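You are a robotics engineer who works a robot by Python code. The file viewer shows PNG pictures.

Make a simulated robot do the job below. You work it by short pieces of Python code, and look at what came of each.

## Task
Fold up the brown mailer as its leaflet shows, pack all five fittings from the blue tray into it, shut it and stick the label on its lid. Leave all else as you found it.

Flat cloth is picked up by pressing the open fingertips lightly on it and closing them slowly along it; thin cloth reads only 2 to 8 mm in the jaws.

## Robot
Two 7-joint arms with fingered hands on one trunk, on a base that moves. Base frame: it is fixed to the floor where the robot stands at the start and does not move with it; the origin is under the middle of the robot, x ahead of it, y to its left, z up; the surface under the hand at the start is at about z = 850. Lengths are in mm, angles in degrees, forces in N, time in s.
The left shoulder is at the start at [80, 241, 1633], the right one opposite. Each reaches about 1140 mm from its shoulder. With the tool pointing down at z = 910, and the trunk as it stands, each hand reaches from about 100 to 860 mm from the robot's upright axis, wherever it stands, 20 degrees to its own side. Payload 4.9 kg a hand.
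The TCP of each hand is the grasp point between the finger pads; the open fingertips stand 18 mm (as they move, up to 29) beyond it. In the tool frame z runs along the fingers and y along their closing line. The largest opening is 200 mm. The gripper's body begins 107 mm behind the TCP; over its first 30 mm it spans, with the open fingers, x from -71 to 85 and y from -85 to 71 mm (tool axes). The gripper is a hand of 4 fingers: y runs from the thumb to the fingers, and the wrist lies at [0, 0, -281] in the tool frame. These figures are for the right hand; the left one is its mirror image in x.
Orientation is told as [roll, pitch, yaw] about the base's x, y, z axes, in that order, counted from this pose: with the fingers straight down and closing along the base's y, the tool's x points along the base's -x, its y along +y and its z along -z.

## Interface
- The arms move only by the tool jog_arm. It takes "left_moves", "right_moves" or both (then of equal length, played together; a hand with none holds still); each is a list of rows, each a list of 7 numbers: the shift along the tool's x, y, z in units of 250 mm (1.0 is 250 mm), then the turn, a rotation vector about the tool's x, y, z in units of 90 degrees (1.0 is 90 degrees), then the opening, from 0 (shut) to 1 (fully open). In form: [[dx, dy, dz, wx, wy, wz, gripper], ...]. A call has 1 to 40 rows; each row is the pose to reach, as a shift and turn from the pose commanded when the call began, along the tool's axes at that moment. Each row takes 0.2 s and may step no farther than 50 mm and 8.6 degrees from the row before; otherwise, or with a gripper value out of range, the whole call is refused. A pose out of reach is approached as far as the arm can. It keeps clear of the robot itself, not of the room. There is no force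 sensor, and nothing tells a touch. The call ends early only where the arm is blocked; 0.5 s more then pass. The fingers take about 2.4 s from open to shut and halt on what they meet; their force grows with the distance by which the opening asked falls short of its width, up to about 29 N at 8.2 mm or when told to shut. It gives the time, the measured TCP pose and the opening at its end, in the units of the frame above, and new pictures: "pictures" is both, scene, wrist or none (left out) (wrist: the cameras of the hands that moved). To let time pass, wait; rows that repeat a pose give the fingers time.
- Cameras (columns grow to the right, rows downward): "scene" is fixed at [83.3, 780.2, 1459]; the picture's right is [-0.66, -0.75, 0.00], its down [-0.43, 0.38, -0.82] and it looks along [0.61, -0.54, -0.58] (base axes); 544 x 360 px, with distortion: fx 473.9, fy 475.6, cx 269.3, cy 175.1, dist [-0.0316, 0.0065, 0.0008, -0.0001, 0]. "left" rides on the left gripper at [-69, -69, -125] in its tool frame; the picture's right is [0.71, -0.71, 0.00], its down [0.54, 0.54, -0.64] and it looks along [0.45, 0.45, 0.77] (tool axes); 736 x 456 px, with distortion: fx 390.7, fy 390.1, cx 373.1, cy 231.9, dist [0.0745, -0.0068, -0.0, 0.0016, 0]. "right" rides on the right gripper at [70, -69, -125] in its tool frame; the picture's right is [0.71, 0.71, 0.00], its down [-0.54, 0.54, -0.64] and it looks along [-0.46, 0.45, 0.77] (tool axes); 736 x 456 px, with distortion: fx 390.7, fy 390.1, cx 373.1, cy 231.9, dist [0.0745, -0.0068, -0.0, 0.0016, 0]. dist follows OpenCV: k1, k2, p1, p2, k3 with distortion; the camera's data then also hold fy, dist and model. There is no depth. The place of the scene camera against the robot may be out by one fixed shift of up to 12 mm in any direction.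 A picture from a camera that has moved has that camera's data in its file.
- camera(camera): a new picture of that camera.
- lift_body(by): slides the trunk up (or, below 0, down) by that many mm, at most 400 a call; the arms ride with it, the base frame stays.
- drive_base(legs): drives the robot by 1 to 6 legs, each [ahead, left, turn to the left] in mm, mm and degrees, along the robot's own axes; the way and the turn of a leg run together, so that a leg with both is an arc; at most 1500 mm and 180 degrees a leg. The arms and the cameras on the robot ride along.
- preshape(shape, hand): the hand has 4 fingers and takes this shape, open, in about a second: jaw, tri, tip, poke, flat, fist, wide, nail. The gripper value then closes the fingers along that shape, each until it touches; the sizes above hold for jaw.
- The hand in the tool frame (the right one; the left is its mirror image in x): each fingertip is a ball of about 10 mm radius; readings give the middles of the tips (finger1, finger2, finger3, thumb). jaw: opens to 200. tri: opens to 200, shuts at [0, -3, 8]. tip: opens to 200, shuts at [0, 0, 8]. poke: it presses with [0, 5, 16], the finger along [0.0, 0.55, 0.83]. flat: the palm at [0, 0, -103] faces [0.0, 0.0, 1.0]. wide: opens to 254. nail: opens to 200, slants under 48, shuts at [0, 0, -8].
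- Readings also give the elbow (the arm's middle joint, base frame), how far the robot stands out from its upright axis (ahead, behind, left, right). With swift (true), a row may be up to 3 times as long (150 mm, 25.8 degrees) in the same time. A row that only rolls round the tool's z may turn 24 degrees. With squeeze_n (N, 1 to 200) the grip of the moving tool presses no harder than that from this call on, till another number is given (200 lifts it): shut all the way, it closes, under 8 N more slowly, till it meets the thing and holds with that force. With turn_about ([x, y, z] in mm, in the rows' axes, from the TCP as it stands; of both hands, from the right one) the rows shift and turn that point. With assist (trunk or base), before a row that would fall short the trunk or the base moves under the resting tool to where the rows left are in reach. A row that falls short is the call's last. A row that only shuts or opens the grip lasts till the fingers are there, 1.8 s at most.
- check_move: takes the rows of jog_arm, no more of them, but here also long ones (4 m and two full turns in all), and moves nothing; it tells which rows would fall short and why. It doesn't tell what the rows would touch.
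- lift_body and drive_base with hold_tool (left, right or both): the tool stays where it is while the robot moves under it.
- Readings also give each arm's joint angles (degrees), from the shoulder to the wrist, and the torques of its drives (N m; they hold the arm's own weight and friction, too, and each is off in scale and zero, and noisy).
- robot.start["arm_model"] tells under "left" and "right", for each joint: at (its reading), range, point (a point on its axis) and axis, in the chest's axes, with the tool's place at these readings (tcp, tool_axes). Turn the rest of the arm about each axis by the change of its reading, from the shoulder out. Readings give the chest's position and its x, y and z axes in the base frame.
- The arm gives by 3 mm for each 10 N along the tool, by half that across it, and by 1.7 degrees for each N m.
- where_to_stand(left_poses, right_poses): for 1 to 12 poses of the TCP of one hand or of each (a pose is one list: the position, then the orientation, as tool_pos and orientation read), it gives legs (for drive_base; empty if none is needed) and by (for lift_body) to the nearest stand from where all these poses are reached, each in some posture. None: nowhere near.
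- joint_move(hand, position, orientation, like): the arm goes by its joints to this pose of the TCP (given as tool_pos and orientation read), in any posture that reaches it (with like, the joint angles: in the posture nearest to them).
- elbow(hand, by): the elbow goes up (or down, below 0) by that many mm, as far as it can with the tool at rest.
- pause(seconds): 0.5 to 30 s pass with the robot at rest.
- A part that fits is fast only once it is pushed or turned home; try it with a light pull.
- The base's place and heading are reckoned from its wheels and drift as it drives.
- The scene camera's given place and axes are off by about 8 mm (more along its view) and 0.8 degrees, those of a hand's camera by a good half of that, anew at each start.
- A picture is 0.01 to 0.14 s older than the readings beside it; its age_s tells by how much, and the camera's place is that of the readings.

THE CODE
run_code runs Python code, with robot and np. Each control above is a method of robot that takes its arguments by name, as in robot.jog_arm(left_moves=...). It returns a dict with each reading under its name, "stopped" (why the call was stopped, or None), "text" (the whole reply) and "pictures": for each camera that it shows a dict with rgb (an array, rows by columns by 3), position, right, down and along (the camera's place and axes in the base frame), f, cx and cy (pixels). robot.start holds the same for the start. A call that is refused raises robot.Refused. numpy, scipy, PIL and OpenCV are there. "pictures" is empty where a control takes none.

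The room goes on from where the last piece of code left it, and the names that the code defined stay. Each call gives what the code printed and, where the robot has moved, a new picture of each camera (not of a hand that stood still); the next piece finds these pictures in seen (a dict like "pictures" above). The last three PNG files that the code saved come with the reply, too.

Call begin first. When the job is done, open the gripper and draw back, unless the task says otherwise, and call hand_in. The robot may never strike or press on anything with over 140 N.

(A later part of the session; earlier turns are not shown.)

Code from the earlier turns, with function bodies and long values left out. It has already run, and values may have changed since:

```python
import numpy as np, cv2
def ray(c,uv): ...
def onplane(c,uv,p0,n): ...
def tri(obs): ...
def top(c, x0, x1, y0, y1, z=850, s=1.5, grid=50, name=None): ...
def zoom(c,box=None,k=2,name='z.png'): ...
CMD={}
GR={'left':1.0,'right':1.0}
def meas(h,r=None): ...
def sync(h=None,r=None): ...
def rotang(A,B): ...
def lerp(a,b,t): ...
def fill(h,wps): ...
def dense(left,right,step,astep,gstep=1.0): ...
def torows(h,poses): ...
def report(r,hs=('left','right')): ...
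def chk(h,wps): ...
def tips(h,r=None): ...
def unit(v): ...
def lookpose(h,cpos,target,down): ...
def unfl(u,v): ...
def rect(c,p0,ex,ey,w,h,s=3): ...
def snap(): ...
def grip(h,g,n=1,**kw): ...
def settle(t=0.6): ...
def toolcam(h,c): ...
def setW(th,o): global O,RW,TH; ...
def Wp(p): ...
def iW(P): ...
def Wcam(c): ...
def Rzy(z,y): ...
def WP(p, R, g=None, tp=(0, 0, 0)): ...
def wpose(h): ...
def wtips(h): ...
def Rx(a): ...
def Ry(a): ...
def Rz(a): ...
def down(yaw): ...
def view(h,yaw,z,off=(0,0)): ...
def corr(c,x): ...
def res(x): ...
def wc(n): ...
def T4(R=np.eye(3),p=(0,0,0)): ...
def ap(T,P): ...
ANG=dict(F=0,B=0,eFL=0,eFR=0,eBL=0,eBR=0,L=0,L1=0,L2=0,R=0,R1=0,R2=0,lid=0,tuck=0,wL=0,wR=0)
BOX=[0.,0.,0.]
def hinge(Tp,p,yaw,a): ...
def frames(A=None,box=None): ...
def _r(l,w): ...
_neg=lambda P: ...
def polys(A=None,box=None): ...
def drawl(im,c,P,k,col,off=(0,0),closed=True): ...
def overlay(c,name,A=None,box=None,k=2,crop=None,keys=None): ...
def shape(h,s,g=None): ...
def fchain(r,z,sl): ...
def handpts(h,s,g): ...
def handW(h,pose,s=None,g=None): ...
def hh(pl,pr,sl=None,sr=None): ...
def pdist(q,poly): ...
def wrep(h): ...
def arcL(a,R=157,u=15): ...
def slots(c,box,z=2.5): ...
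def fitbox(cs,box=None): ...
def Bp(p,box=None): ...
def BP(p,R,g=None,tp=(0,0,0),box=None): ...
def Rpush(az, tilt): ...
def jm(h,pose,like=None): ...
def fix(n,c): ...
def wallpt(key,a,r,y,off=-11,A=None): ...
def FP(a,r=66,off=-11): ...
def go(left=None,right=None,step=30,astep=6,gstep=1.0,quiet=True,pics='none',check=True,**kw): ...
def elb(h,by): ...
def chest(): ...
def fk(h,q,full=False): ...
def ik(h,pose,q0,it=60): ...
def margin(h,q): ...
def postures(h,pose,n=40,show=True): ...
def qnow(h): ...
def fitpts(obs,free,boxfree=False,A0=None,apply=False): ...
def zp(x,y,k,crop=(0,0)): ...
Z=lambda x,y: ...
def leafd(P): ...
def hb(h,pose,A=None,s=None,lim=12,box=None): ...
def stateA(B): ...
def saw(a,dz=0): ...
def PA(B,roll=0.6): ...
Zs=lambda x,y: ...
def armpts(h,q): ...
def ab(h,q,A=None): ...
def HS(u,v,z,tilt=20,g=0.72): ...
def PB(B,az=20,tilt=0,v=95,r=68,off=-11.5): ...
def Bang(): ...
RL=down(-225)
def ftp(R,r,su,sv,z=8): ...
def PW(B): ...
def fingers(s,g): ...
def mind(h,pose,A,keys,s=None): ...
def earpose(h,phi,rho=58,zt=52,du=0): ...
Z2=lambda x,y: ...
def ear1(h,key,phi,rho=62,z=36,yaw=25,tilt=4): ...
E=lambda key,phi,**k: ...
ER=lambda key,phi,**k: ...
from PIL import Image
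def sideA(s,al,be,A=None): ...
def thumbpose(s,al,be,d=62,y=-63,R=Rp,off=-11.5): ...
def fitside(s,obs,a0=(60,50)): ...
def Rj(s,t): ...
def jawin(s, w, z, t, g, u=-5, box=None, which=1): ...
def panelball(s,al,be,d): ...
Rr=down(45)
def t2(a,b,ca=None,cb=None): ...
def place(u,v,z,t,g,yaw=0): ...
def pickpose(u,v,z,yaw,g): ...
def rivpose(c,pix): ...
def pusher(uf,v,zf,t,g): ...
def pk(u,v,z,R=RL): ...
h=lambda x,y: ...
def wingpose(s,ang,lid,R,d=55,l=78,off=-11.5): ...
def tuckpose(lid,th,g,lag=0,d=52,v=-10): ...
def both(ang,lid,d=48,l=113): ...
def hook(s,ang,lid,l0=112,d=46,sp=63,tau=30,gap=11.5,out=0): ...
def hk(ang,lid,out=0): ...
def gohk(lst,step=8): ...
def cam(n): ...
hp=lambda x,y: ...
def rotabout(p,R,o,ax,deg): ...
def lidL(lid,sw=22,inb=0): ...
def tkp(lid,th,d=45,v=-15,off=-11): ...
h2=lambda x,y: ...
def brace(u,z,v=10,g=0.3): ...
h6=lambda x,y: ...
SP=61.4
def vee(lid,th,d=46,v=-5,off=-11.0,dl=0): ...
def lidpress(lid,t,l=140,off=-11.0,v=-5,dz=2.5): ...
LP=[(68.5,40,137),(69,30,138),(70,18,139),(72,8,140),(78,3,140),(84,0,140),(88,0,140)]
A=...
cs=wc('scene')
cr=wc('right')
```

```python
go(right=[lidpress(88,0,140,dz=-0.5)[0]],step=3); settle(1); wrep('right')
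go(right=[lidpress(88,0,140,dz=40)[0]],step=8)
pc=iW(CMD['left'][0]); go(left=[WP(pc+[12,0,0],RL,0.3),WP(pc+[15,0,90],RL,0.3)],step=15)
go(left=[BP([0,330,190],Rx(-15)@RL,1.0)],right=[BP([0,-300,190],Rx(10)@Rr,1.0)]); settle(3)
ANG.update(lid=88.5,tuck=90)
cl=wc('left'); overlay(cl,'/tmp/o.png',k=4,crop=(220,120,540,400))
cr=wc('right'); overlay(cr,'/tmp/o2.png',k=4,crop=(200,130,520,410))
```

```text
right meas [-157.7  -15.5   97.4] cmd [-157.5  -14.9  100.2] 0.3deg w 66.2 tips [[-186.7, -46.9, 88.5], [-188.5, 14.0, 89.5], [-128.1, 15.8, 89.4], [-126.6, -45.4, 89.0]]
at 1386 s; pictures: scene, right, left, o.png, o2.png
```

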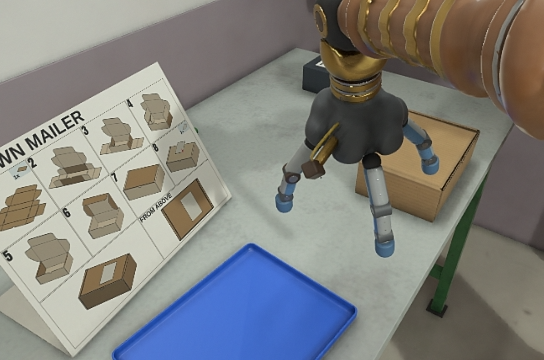

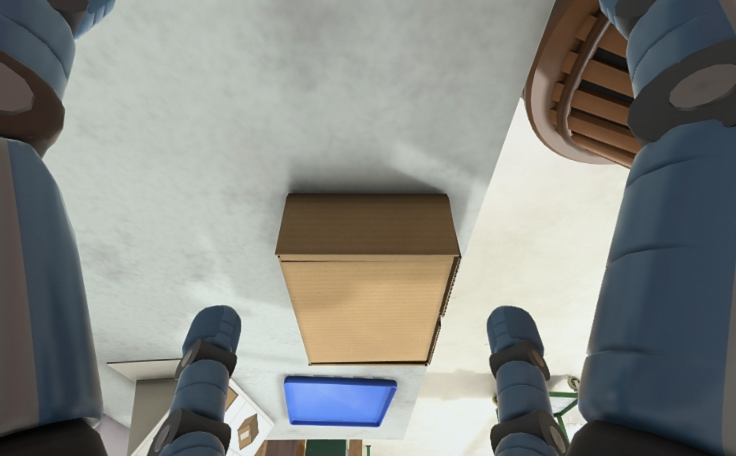

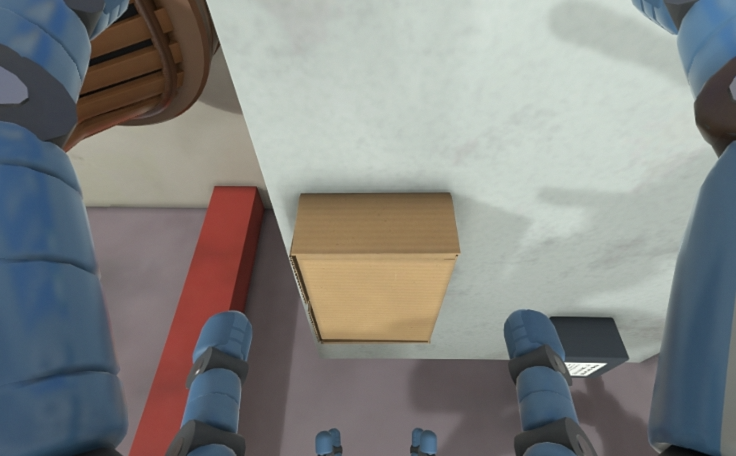

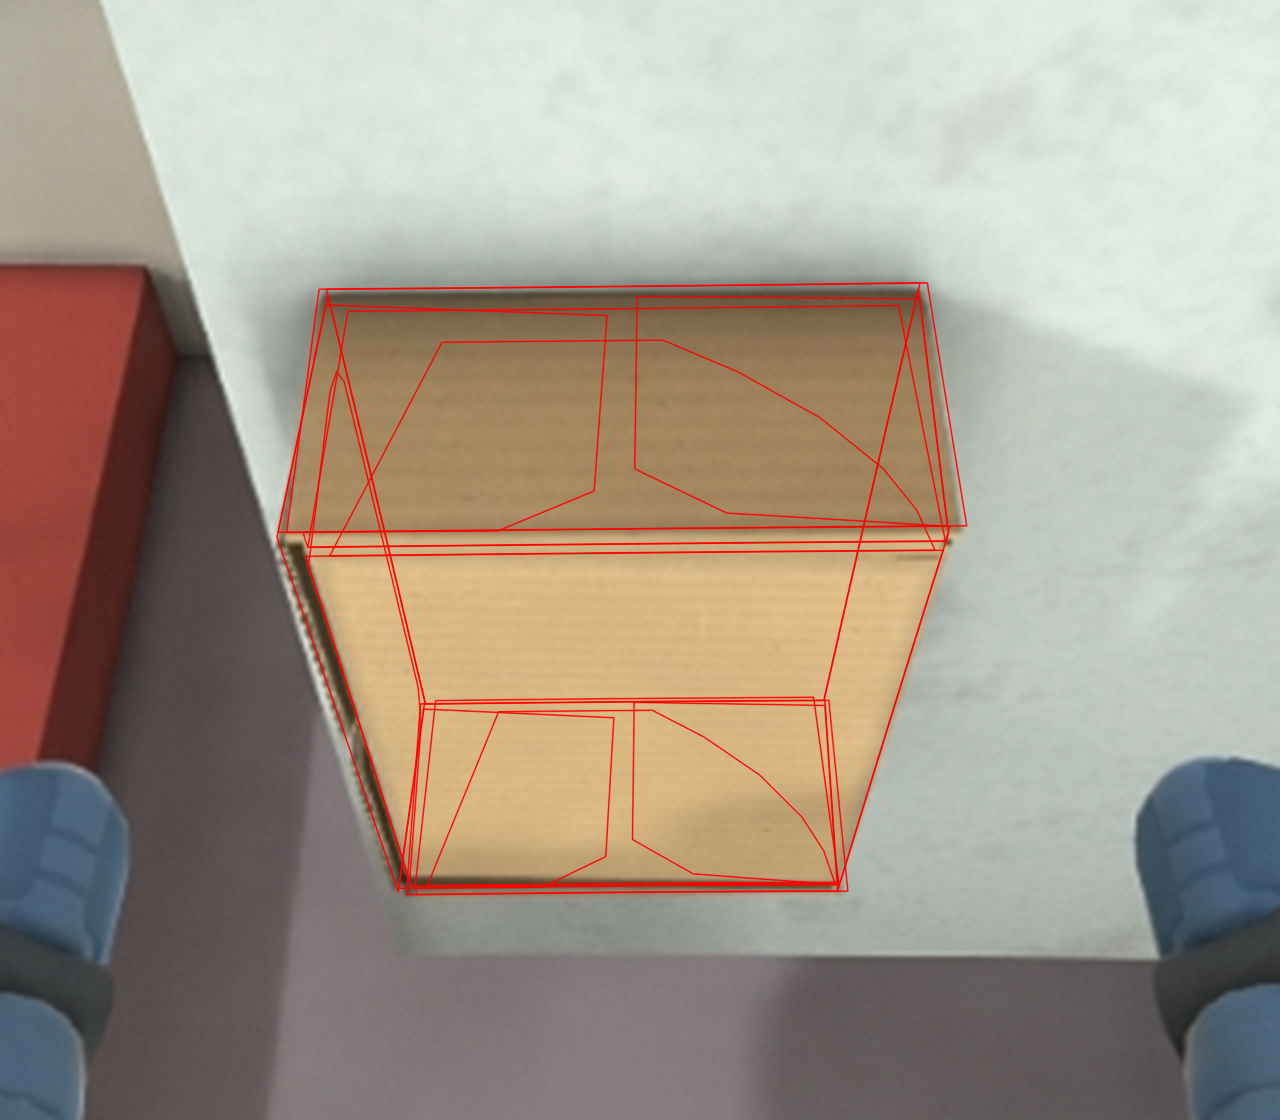

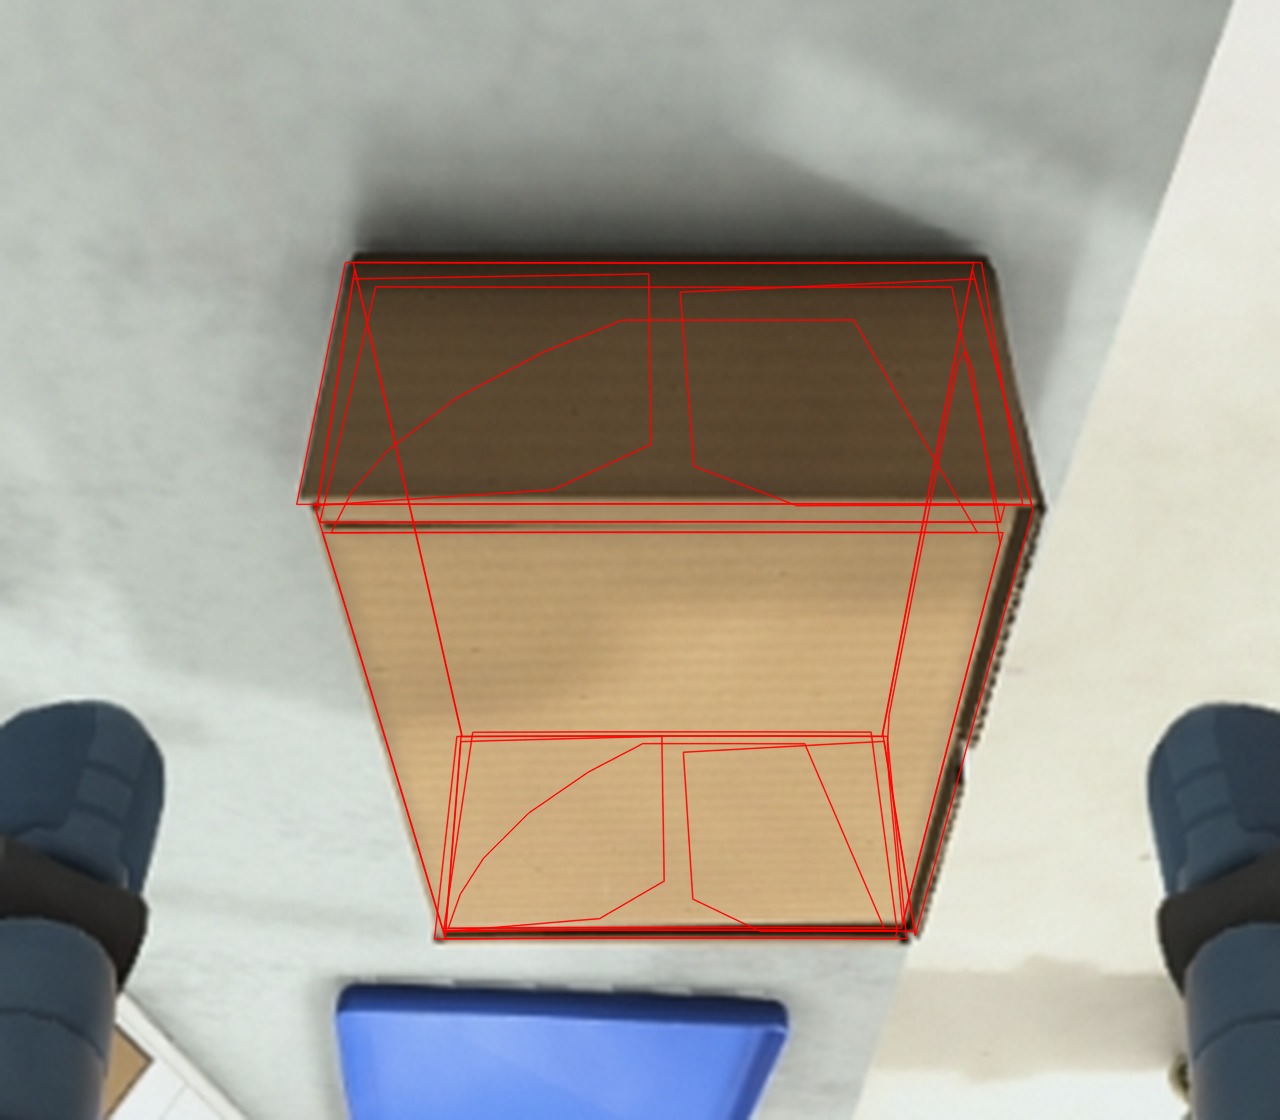

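```python
import inspect
from PIL import Image
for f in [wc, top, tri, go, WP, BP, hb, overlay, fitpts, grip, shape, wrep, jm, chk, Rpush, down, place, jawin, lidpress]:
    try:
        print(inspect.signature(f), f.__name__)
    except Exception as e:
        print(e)
cs=wc('scene'); cr=wc('right'); cl=wc('left')
print(cs.keys())
Image.fromarray(cs['rgb']).resize((1632,1080),Image.LANCZOS).save('scene.png')
Image.fromarray(cr['rgb']).resize((1472,912),Image.LANCZOS).save('right.png')
Image.fromarray(cl['rgb']).resize((1472,912),Image.LANCZOS).save('left.png')
print(wrep('left'),wrep('right'))
```

```text
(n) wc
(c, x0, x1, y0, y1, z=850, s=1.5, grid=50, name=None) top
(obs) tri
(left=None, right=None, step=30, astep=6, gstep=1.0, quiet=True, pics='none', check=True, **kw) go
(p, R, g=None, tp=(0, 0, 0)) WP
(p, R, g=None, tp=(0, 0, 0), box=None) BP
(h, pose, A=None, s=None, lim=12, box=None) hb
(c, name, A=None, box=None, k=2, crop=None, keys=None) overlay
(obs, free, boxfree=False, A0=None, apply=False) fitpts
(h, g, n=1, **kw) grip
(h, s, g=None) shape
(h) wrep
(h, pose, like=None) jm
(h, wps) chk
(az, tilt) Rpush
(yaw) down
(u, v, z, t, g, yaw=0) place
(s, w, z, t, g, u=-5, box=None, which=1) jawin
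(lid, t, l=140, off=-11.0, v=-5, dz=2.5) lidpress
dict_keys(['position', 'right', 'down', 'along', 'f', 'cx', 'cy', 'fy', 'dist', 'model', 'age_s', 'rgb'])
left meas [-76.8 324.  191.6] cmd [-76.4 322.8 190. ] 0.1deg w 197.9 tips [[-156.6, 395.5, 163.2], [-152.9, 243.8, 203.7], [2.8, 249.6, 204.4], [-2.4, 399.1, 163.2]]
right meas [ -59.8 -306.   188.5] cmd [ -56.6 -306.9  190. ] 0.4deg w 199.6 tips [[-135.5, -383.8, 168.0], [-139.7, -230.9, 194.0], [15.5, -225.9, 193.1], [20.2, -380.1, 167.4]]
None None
at 1386 s; pictures: scene.png, right.png, left.png
```

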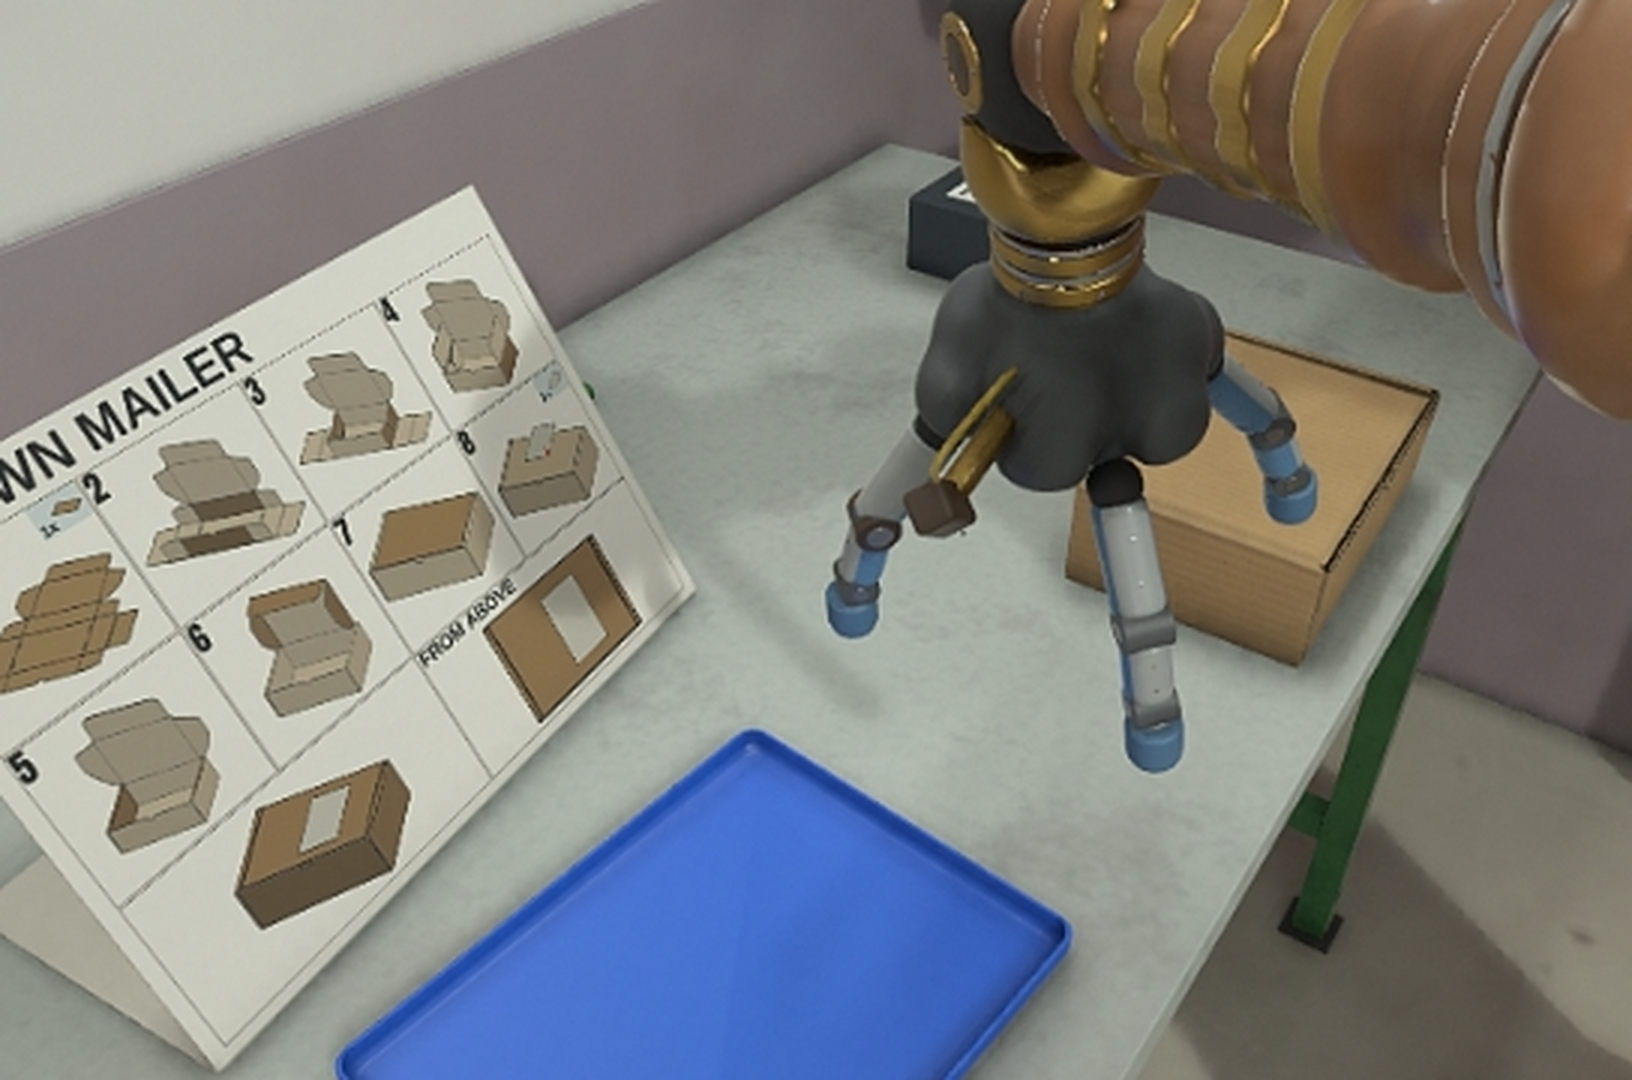

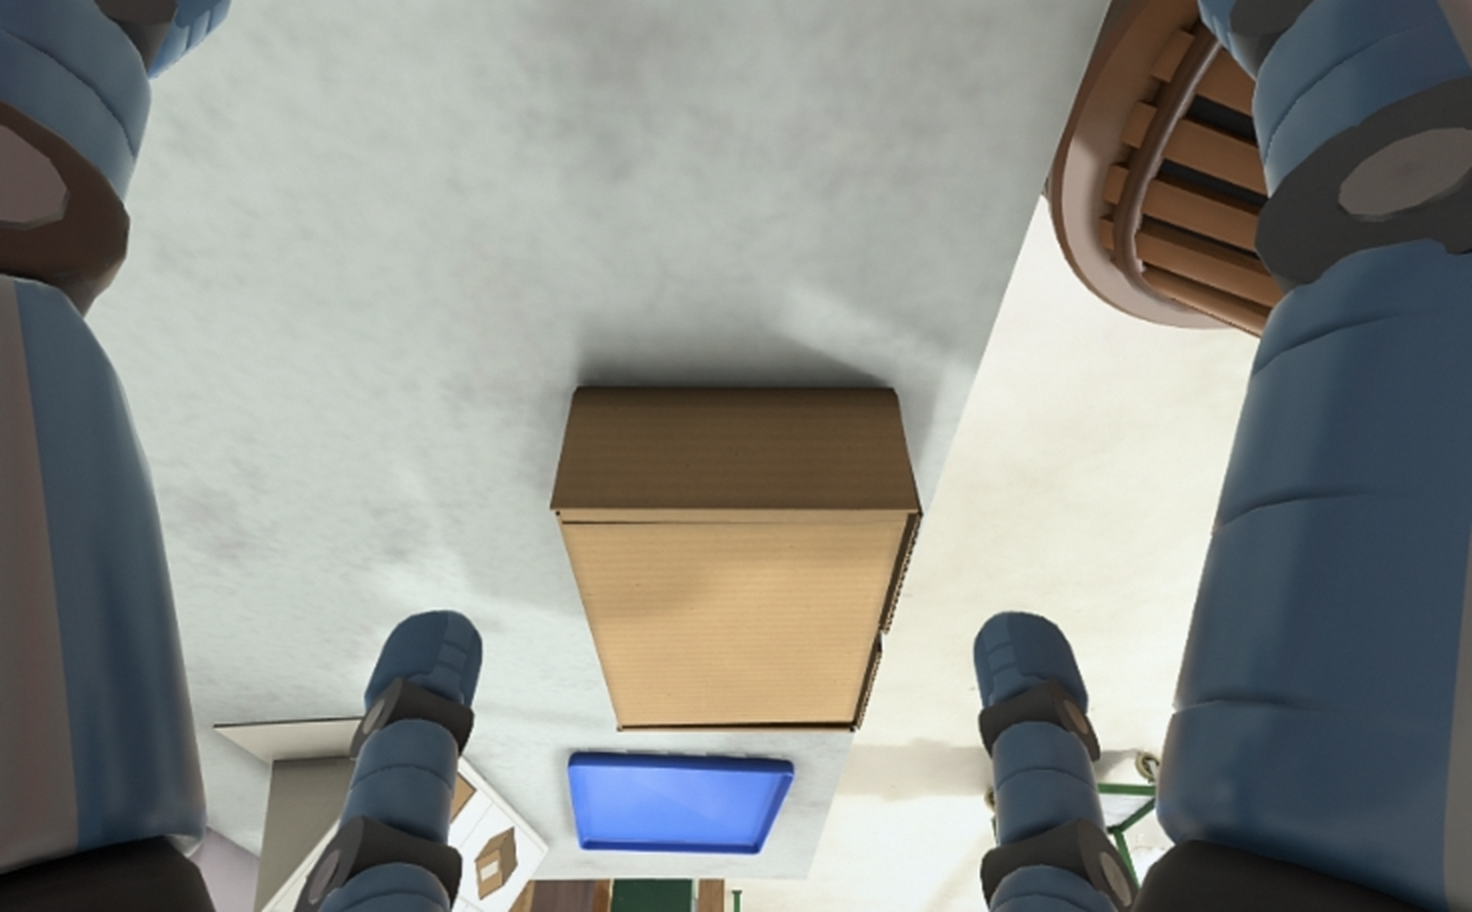

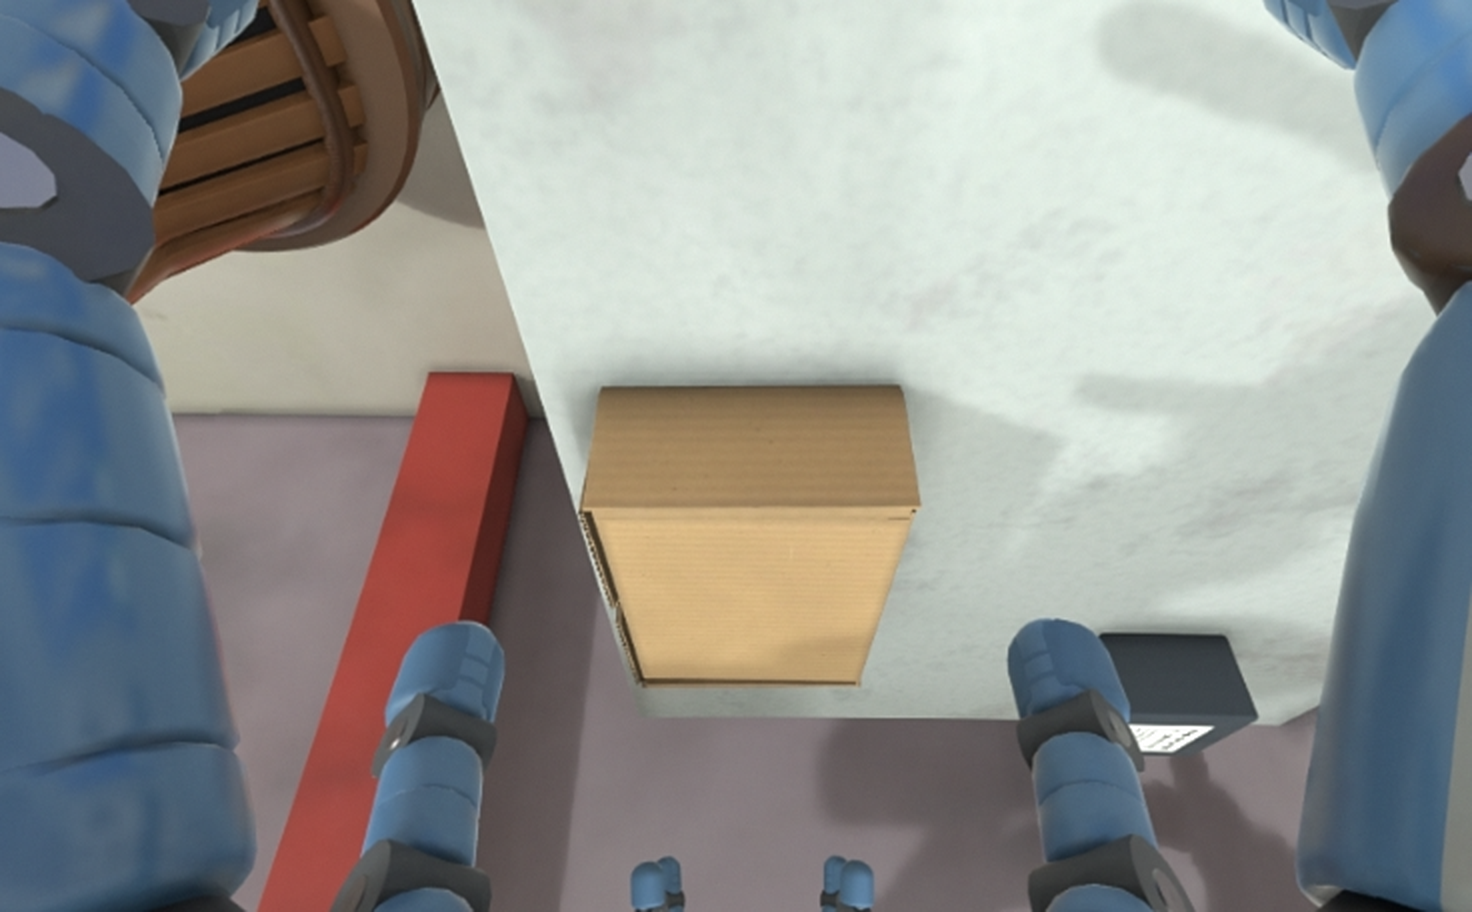

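```python
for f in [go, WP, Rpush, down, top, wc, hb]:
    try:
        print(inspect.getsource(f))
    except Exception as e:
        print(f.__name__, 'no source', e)
print(RW); print(Wp([0,0,0])); print(down(0)); print(down(45)); print(Rpush(0,45)); print(Rpush(0,90))
print(BOX, ANG)
r=robot.pause(seconds=0.5); print(r['text'])
```

```text
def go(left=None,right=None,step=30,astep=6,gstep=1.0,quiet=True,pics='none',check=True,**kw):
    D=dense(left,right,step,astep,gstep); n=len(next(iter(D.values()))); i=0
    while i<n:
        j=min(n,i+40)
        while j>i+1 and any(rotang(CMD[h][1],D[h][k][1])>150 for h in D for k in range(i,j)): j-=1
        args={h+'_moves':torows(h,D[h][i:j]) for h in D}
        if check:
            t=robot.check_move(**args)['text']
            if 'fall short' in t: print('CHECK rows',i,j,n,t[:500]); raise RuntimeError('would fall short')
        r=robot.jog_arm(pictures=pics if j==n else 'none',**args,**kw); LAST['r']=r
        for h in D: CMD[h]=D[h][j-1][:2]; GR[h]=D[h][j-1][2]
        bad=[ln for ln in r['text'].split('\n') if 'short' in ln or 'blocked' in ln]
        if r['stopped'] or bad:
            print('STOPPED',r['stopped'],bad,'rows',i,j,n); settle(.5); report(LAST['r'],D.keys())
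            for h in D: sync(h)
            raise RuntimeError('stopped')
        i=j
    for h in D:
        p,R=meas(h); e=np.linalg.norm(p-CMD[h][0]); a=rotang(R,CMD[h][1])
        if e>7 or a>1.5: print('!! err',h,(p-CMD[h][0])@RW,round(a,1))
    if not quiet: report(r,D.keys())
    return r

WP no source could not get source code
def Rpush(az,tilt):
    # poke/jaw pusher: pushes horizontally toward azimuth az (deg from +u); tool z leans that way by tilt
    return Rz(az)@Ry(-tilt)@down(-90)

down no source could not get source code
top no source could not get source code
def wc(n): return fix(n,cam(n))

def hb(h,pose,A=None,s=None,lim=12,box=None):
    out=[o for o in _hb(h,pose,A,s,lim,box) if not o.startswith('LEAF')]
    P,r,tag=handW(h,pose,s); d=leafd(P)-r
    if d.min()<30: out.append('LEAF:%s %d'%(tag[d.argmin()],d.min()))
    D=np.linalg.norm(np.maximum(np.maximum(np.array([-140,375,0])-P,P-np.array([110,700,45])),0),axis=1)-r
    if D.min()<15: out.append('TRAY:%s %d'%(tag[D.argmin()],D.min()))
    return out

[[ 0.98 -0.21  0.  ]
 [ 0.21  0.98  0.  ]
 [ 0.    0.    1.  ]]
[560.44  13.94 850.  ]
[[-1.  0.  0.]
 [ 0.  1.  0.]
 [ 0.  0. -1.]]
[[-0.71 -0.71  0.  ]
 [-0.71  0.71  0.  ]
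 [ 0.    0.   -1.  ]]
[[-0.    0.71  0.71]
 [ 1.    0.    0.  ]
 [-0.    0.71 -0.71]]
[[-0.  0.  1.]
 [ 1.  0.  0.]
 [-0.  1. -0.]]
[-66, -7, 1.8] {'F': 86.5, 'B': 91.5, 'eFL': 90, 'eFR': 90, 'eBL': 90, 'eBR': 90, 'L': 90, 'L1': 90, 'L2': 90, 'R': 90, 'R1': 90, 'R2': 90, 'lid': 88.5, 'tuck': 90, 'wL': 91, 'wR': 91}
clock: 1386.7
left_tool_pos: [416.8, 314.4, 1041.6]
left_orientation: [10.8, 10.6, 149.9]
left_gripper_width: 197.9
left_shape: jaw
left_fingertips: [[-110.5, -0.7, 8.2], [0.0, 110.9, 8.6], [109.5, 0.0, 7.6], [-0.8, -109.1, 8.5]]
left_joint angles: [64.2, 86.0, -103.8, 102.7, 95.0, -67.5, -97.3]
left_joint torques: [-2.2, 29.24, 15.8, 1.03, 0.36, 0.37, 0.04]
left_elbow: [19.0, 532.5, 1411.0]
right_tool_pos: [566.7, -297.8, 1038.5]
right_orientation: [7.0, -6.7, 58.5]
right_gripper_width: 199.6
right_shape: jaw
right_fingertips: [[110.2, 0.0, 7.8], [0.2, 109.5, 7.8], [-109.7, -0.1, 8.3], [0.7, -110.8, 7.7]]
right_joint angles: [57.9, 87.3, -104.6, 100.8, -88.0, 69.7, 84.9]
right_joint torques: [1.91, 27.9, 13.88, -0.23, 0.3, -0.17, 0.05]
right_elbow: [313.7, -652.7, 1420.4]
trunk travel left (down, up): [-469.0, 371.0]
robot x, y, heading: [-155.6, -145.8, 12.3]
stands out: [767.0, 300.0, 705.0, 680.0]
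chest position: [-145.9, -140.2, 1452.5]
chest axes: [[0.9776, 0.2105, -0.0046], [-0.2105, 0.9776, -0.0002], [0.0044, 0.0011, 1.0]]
at 1387 s; pictures: scene
```

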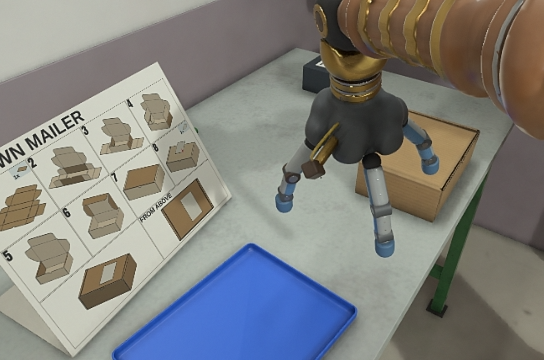

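```python
for k,j in enumerate(robot.start['arm_model']['right']['joints'] if 'joints' in robot.start['arm_model']['right'] else []): print(k+1,j['range'])
P=[WP([0,-300,230],down(45),1),WP([60,-285,230],down(-45),1)]
print(chk('right',P))
print([hb('right',p) for p in P])
```

```text
every row is in reach
right fingertips at the last pose, as now bent (base frame): [[586.0, -193.0, 1070.0], [737.0, -161.0, 1070.0], [771.0, -312.0, 1070.0], [619.0, -345.0, 1070.0]]
{'stopped': None, 'text': 'every row is in reach\nright fingertips at the last pose, as now bent (base frame): [[586.0, -193.0, 1070.0], [737.0, -161.0, 1070.0], [771.0, -312.0, 1070.0], [619.0, -345.0, 1070.0]]', 'every row is in reach': '', 'right fingertips at the last pose, as now bent (base frame)': [[586.0, -193.0, 1070.0], [737.0, -161.0, 1070.0], [771.0, -312.0, 1070.0], [619.0, -345.0, 1070.0]], 'pictures': {}}
[[], []]
at 1387 s; pictures: scene
```

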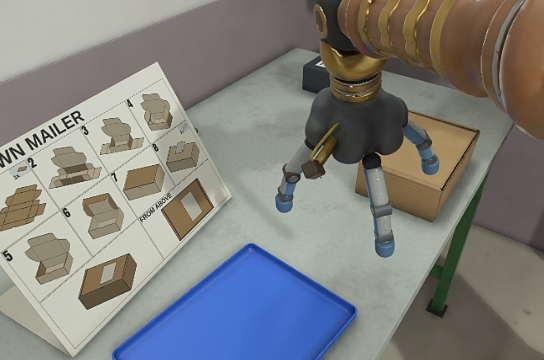

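```python
go(right=P); settle(.5)
print(qnow('right'))
cA=wc('right')
Image.fromarray(cA['rgb']).resize((1472,912),Image.LANCZOS).save('right.png')
print(robot.start['arm_model']['right'])
```

```text
[  37.8  100.5 -115.7   80.6  -74.6   66.9  172.5]
{'at': [22.54, 17.7, -28.77, 100.31, 9.29, -115.47, -80.88], 'range': [[-107.0, 107.0], [-66.0, 124.0], [-147.0, 147.0], [2.0, 147.0], [-164.0, 164.0], [-115.0, 115.0], [-172.0, 172.0]], 'point': [[72.9, -240.7, 110.8], [73.3, -240.7, 0.5], [111.5, -256.4, -127.2], [240.2, -287.8, -413.8], [376.2, -272.7, -392.9], [625.5, -232.4, -270.4], [626.0, -232.5, -340.4]], 'axis': [[0.0041, -0.0001, -1.0], [-0.3833, -0.9236, -0.0015], [0.2847, -0.1167, -0.9515], [0.0869, -0.9853, 0.1468], [0.8883, 0.1433, 0.4364], [0.1585, -0.9874, 0.0016], [0.0071, -0.0004, -1.0]], 'slides': [False, False, False, False, False, False, False], 'tcp': [627.5, -232.5, -551.2], 'tool_axes': [[-1.0, -0.0001, -0.0071], [-0.0001, 1.0, -0.0004], [0.0071, -0.0004, -1.0]]}
at 1392 s; pictures: scene, right, right.png
```

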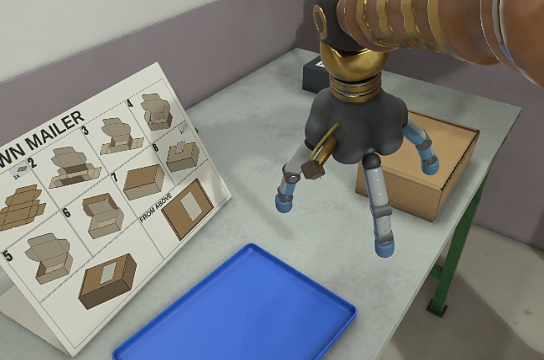

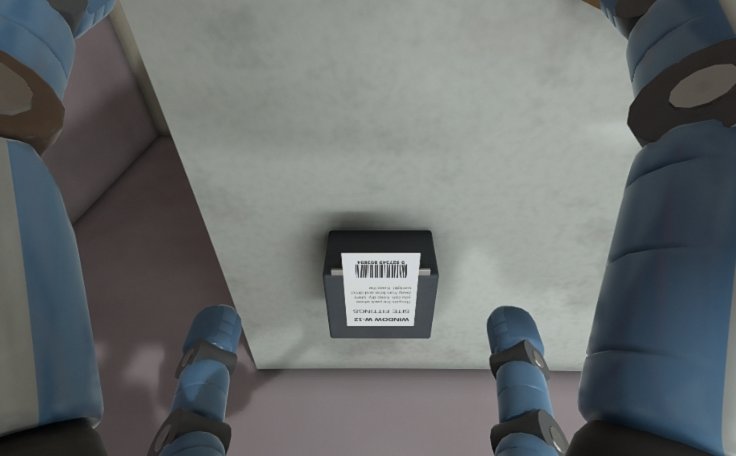

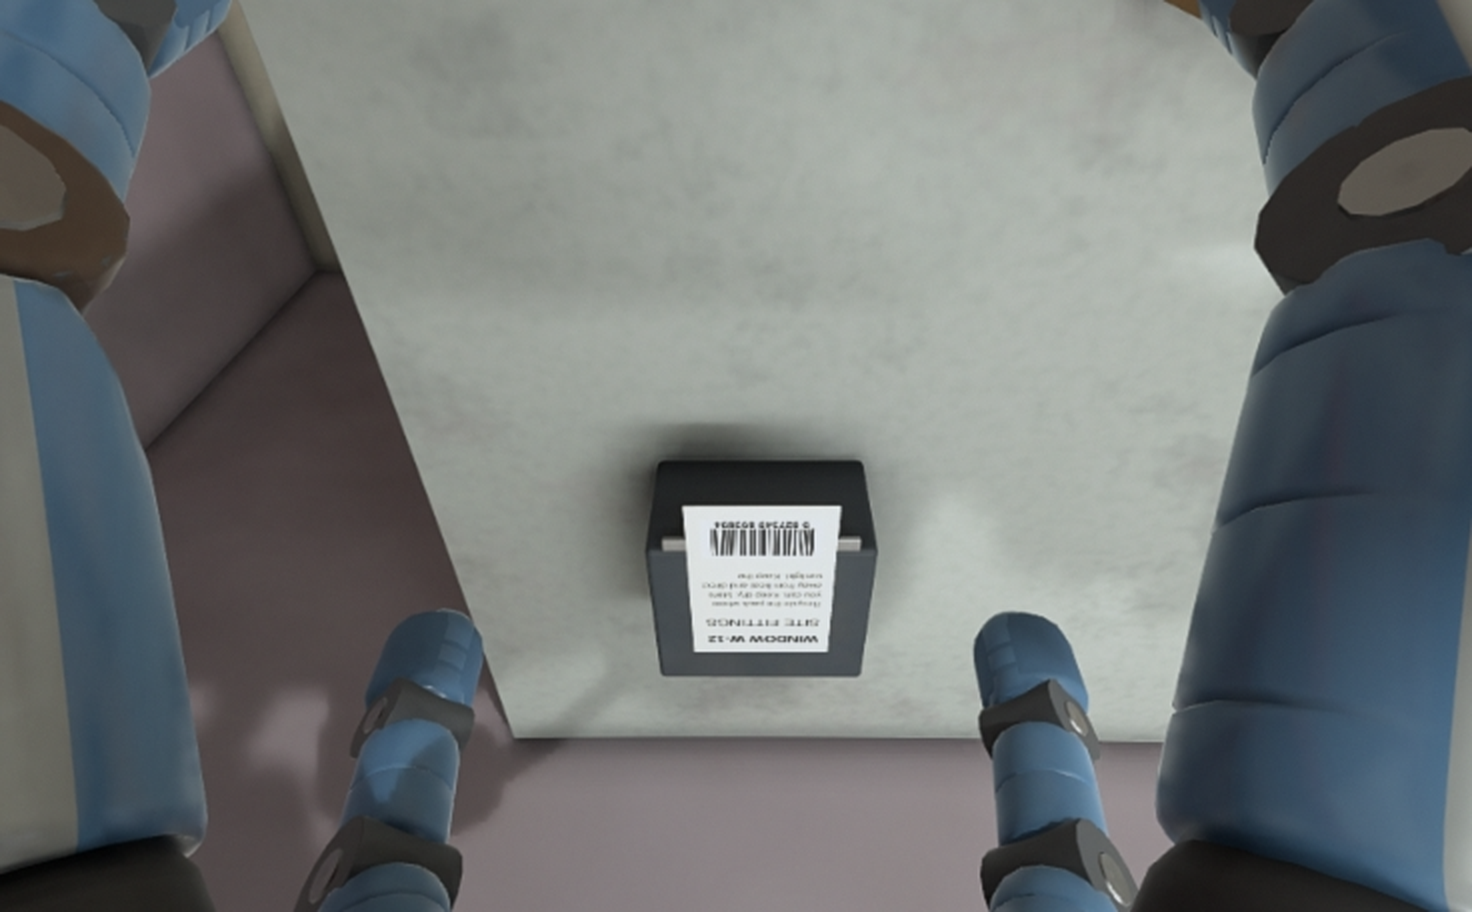

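```python
P=[WP([170,-380,190],down(20),1)]
print(chk('right',P)['text'][:200]); print([hb('right',p) for p in P])
go(right=P); settle(.5)
print(qnow('right'))
cB=wc('right')
Image.fromarray(cB['rgb']).resize((1472,912),Image.LANCZOS).save('right.png')
```

```text
every row is in reach
right fingertips at the last pose, as now bent (base frame): [[713.0, -381.0, 1030.0], [748.0, -230.0, 1030.0], [898.0, -265.0, 1030.0], [864.0, -416.0, 1030.0]]
every row is in reach
right fingertips at the last pose, as now bent (base frame): [[713.0, -381.0, 1030.0], [748.0, -230.0, 1030.0], [898.0, -265.0, 1030.0], [864.0, -416.0, 1030.0]]
[[]]
[  28.    88.  -111.    41.   -75.5   74.7   81.5]
at 1396 s; pictures: scene, right, right.png
```

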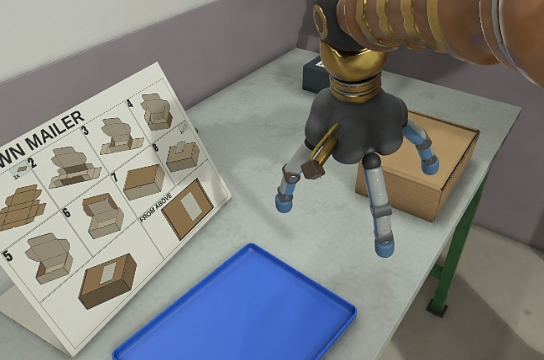

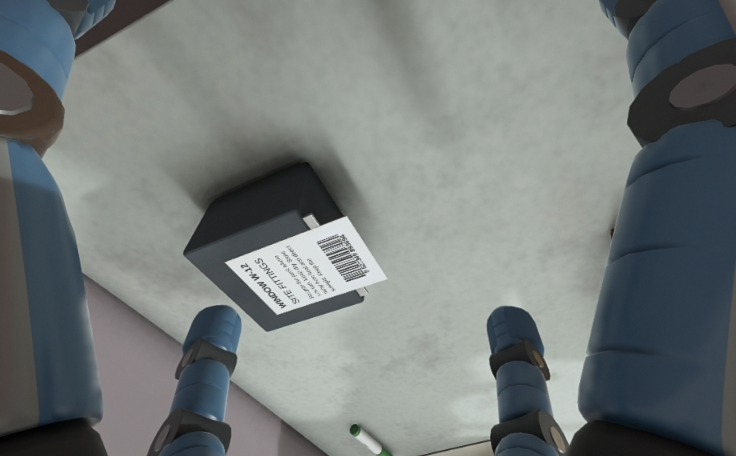

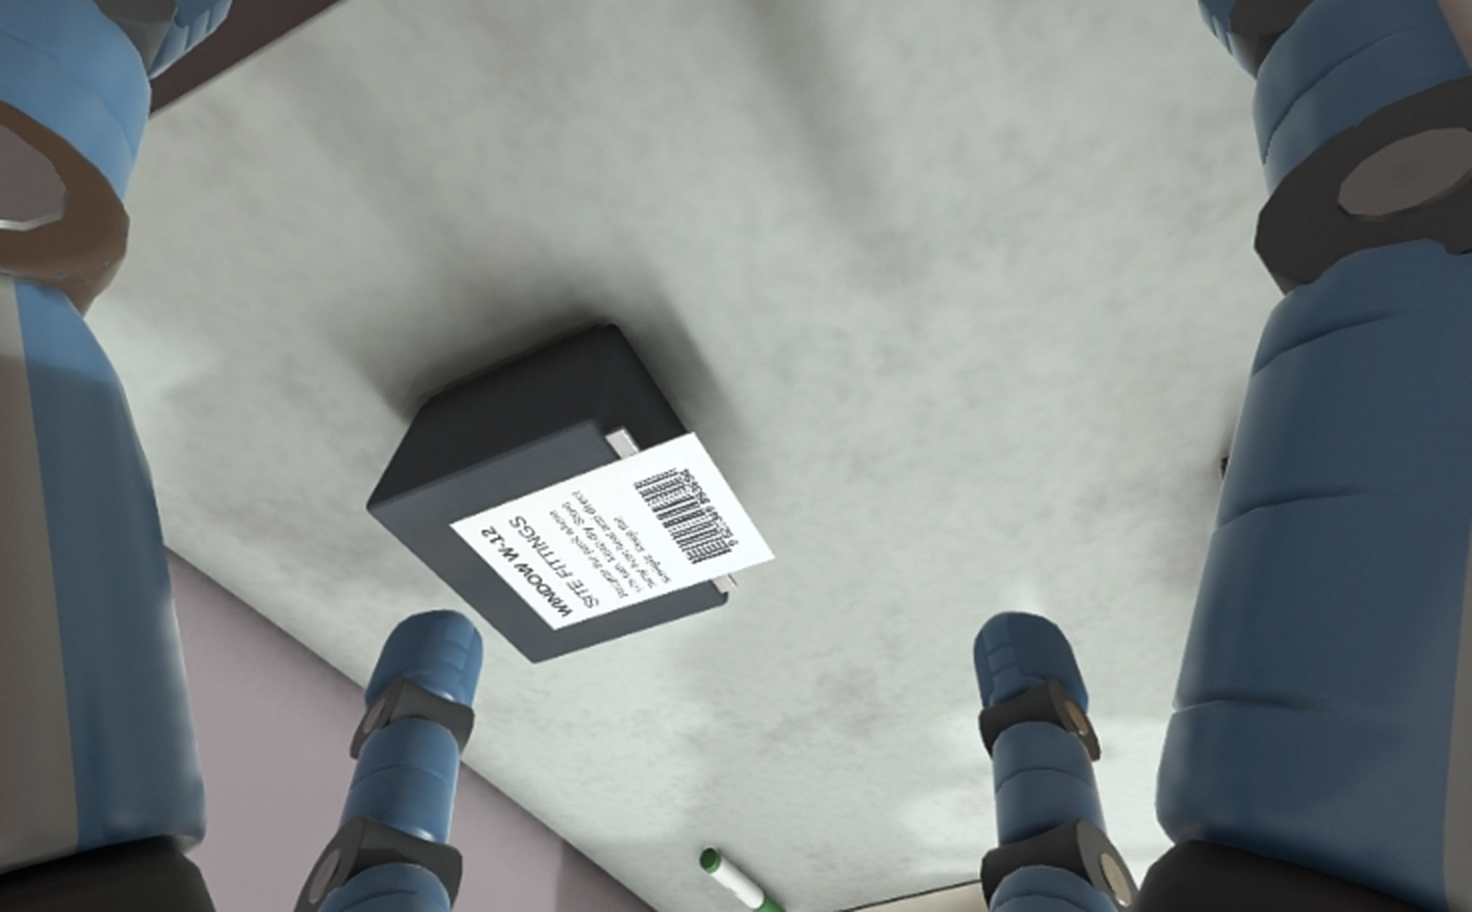

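```python
h2=lambda x,y:((x+.5)/2-.5,(y+.5)/2-.5)
pairs={'FR':((682,506),(694,432)),'FL':((840,506),(774,558)),'BR':((694,652),(450,524)),'BL':((829,652),(555,630)),
 'bar FR':((663,537),(624,427)),'bar FL':((861,537),(739,580)),'disp BR top':((660,675),(367,507)),'disp BL top':((861,676),(533,662)),'disp FR top':((647,551),(596,422)),'disp FL top':((877,551),(728,601)),'disp FR bot':((658,461),(614,323))}
LP={}
for k,(a,b) in pairs.items():
    LP[k]=tri([(cA,h2(*a)),(cB,h2(*b))]); print(k,np.round(LP[k][0],1),np.round(LP[k][1],2))
def crop(c,x0,y0,x1,y1,k,name):
    Image.fromarray(c['rgb'][y0:y1,x0:x1]).resize(((x1-x0)*k,(y1-y0)*k),Image.LANCZOS).save(name)
crop(cA,310,220,450,350,8,'a.png'); crop(cB,180,150,400,340,6,'b.png')
```

```text
FR [ 217.7 -313.1   77. ] [0.77 0.77]
FL [ 218.2 -236.8   76.5] [0.9 0.9]
BR [ 331.8 -312.7   77.3] [0.25 0.25]
BL [ 332.6 -235.1   76.5] [0.33 0.33]
bar FR [ 242.1 -324.3   73.8] [0.69 0.69]
bar FL [ 241.5 -224.8   72.6] [0.6 0.6]
disp BR top [ 356.1 -334.    76.1] [0.54 0.54]
disp BL top [ 360.8 -213.9   72.3] [0.08 0.08]
disp FR top [ 248.8 -332.7   77.1] [0.62 0.62]
disp FL top [ 251.2 -215.6   73.7] [0.02 0.02]
disp FR bot [ 251.3 -333.8    3.1] [0.93 0.93]
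at 1396 s; pictures: a.png, b.png
```

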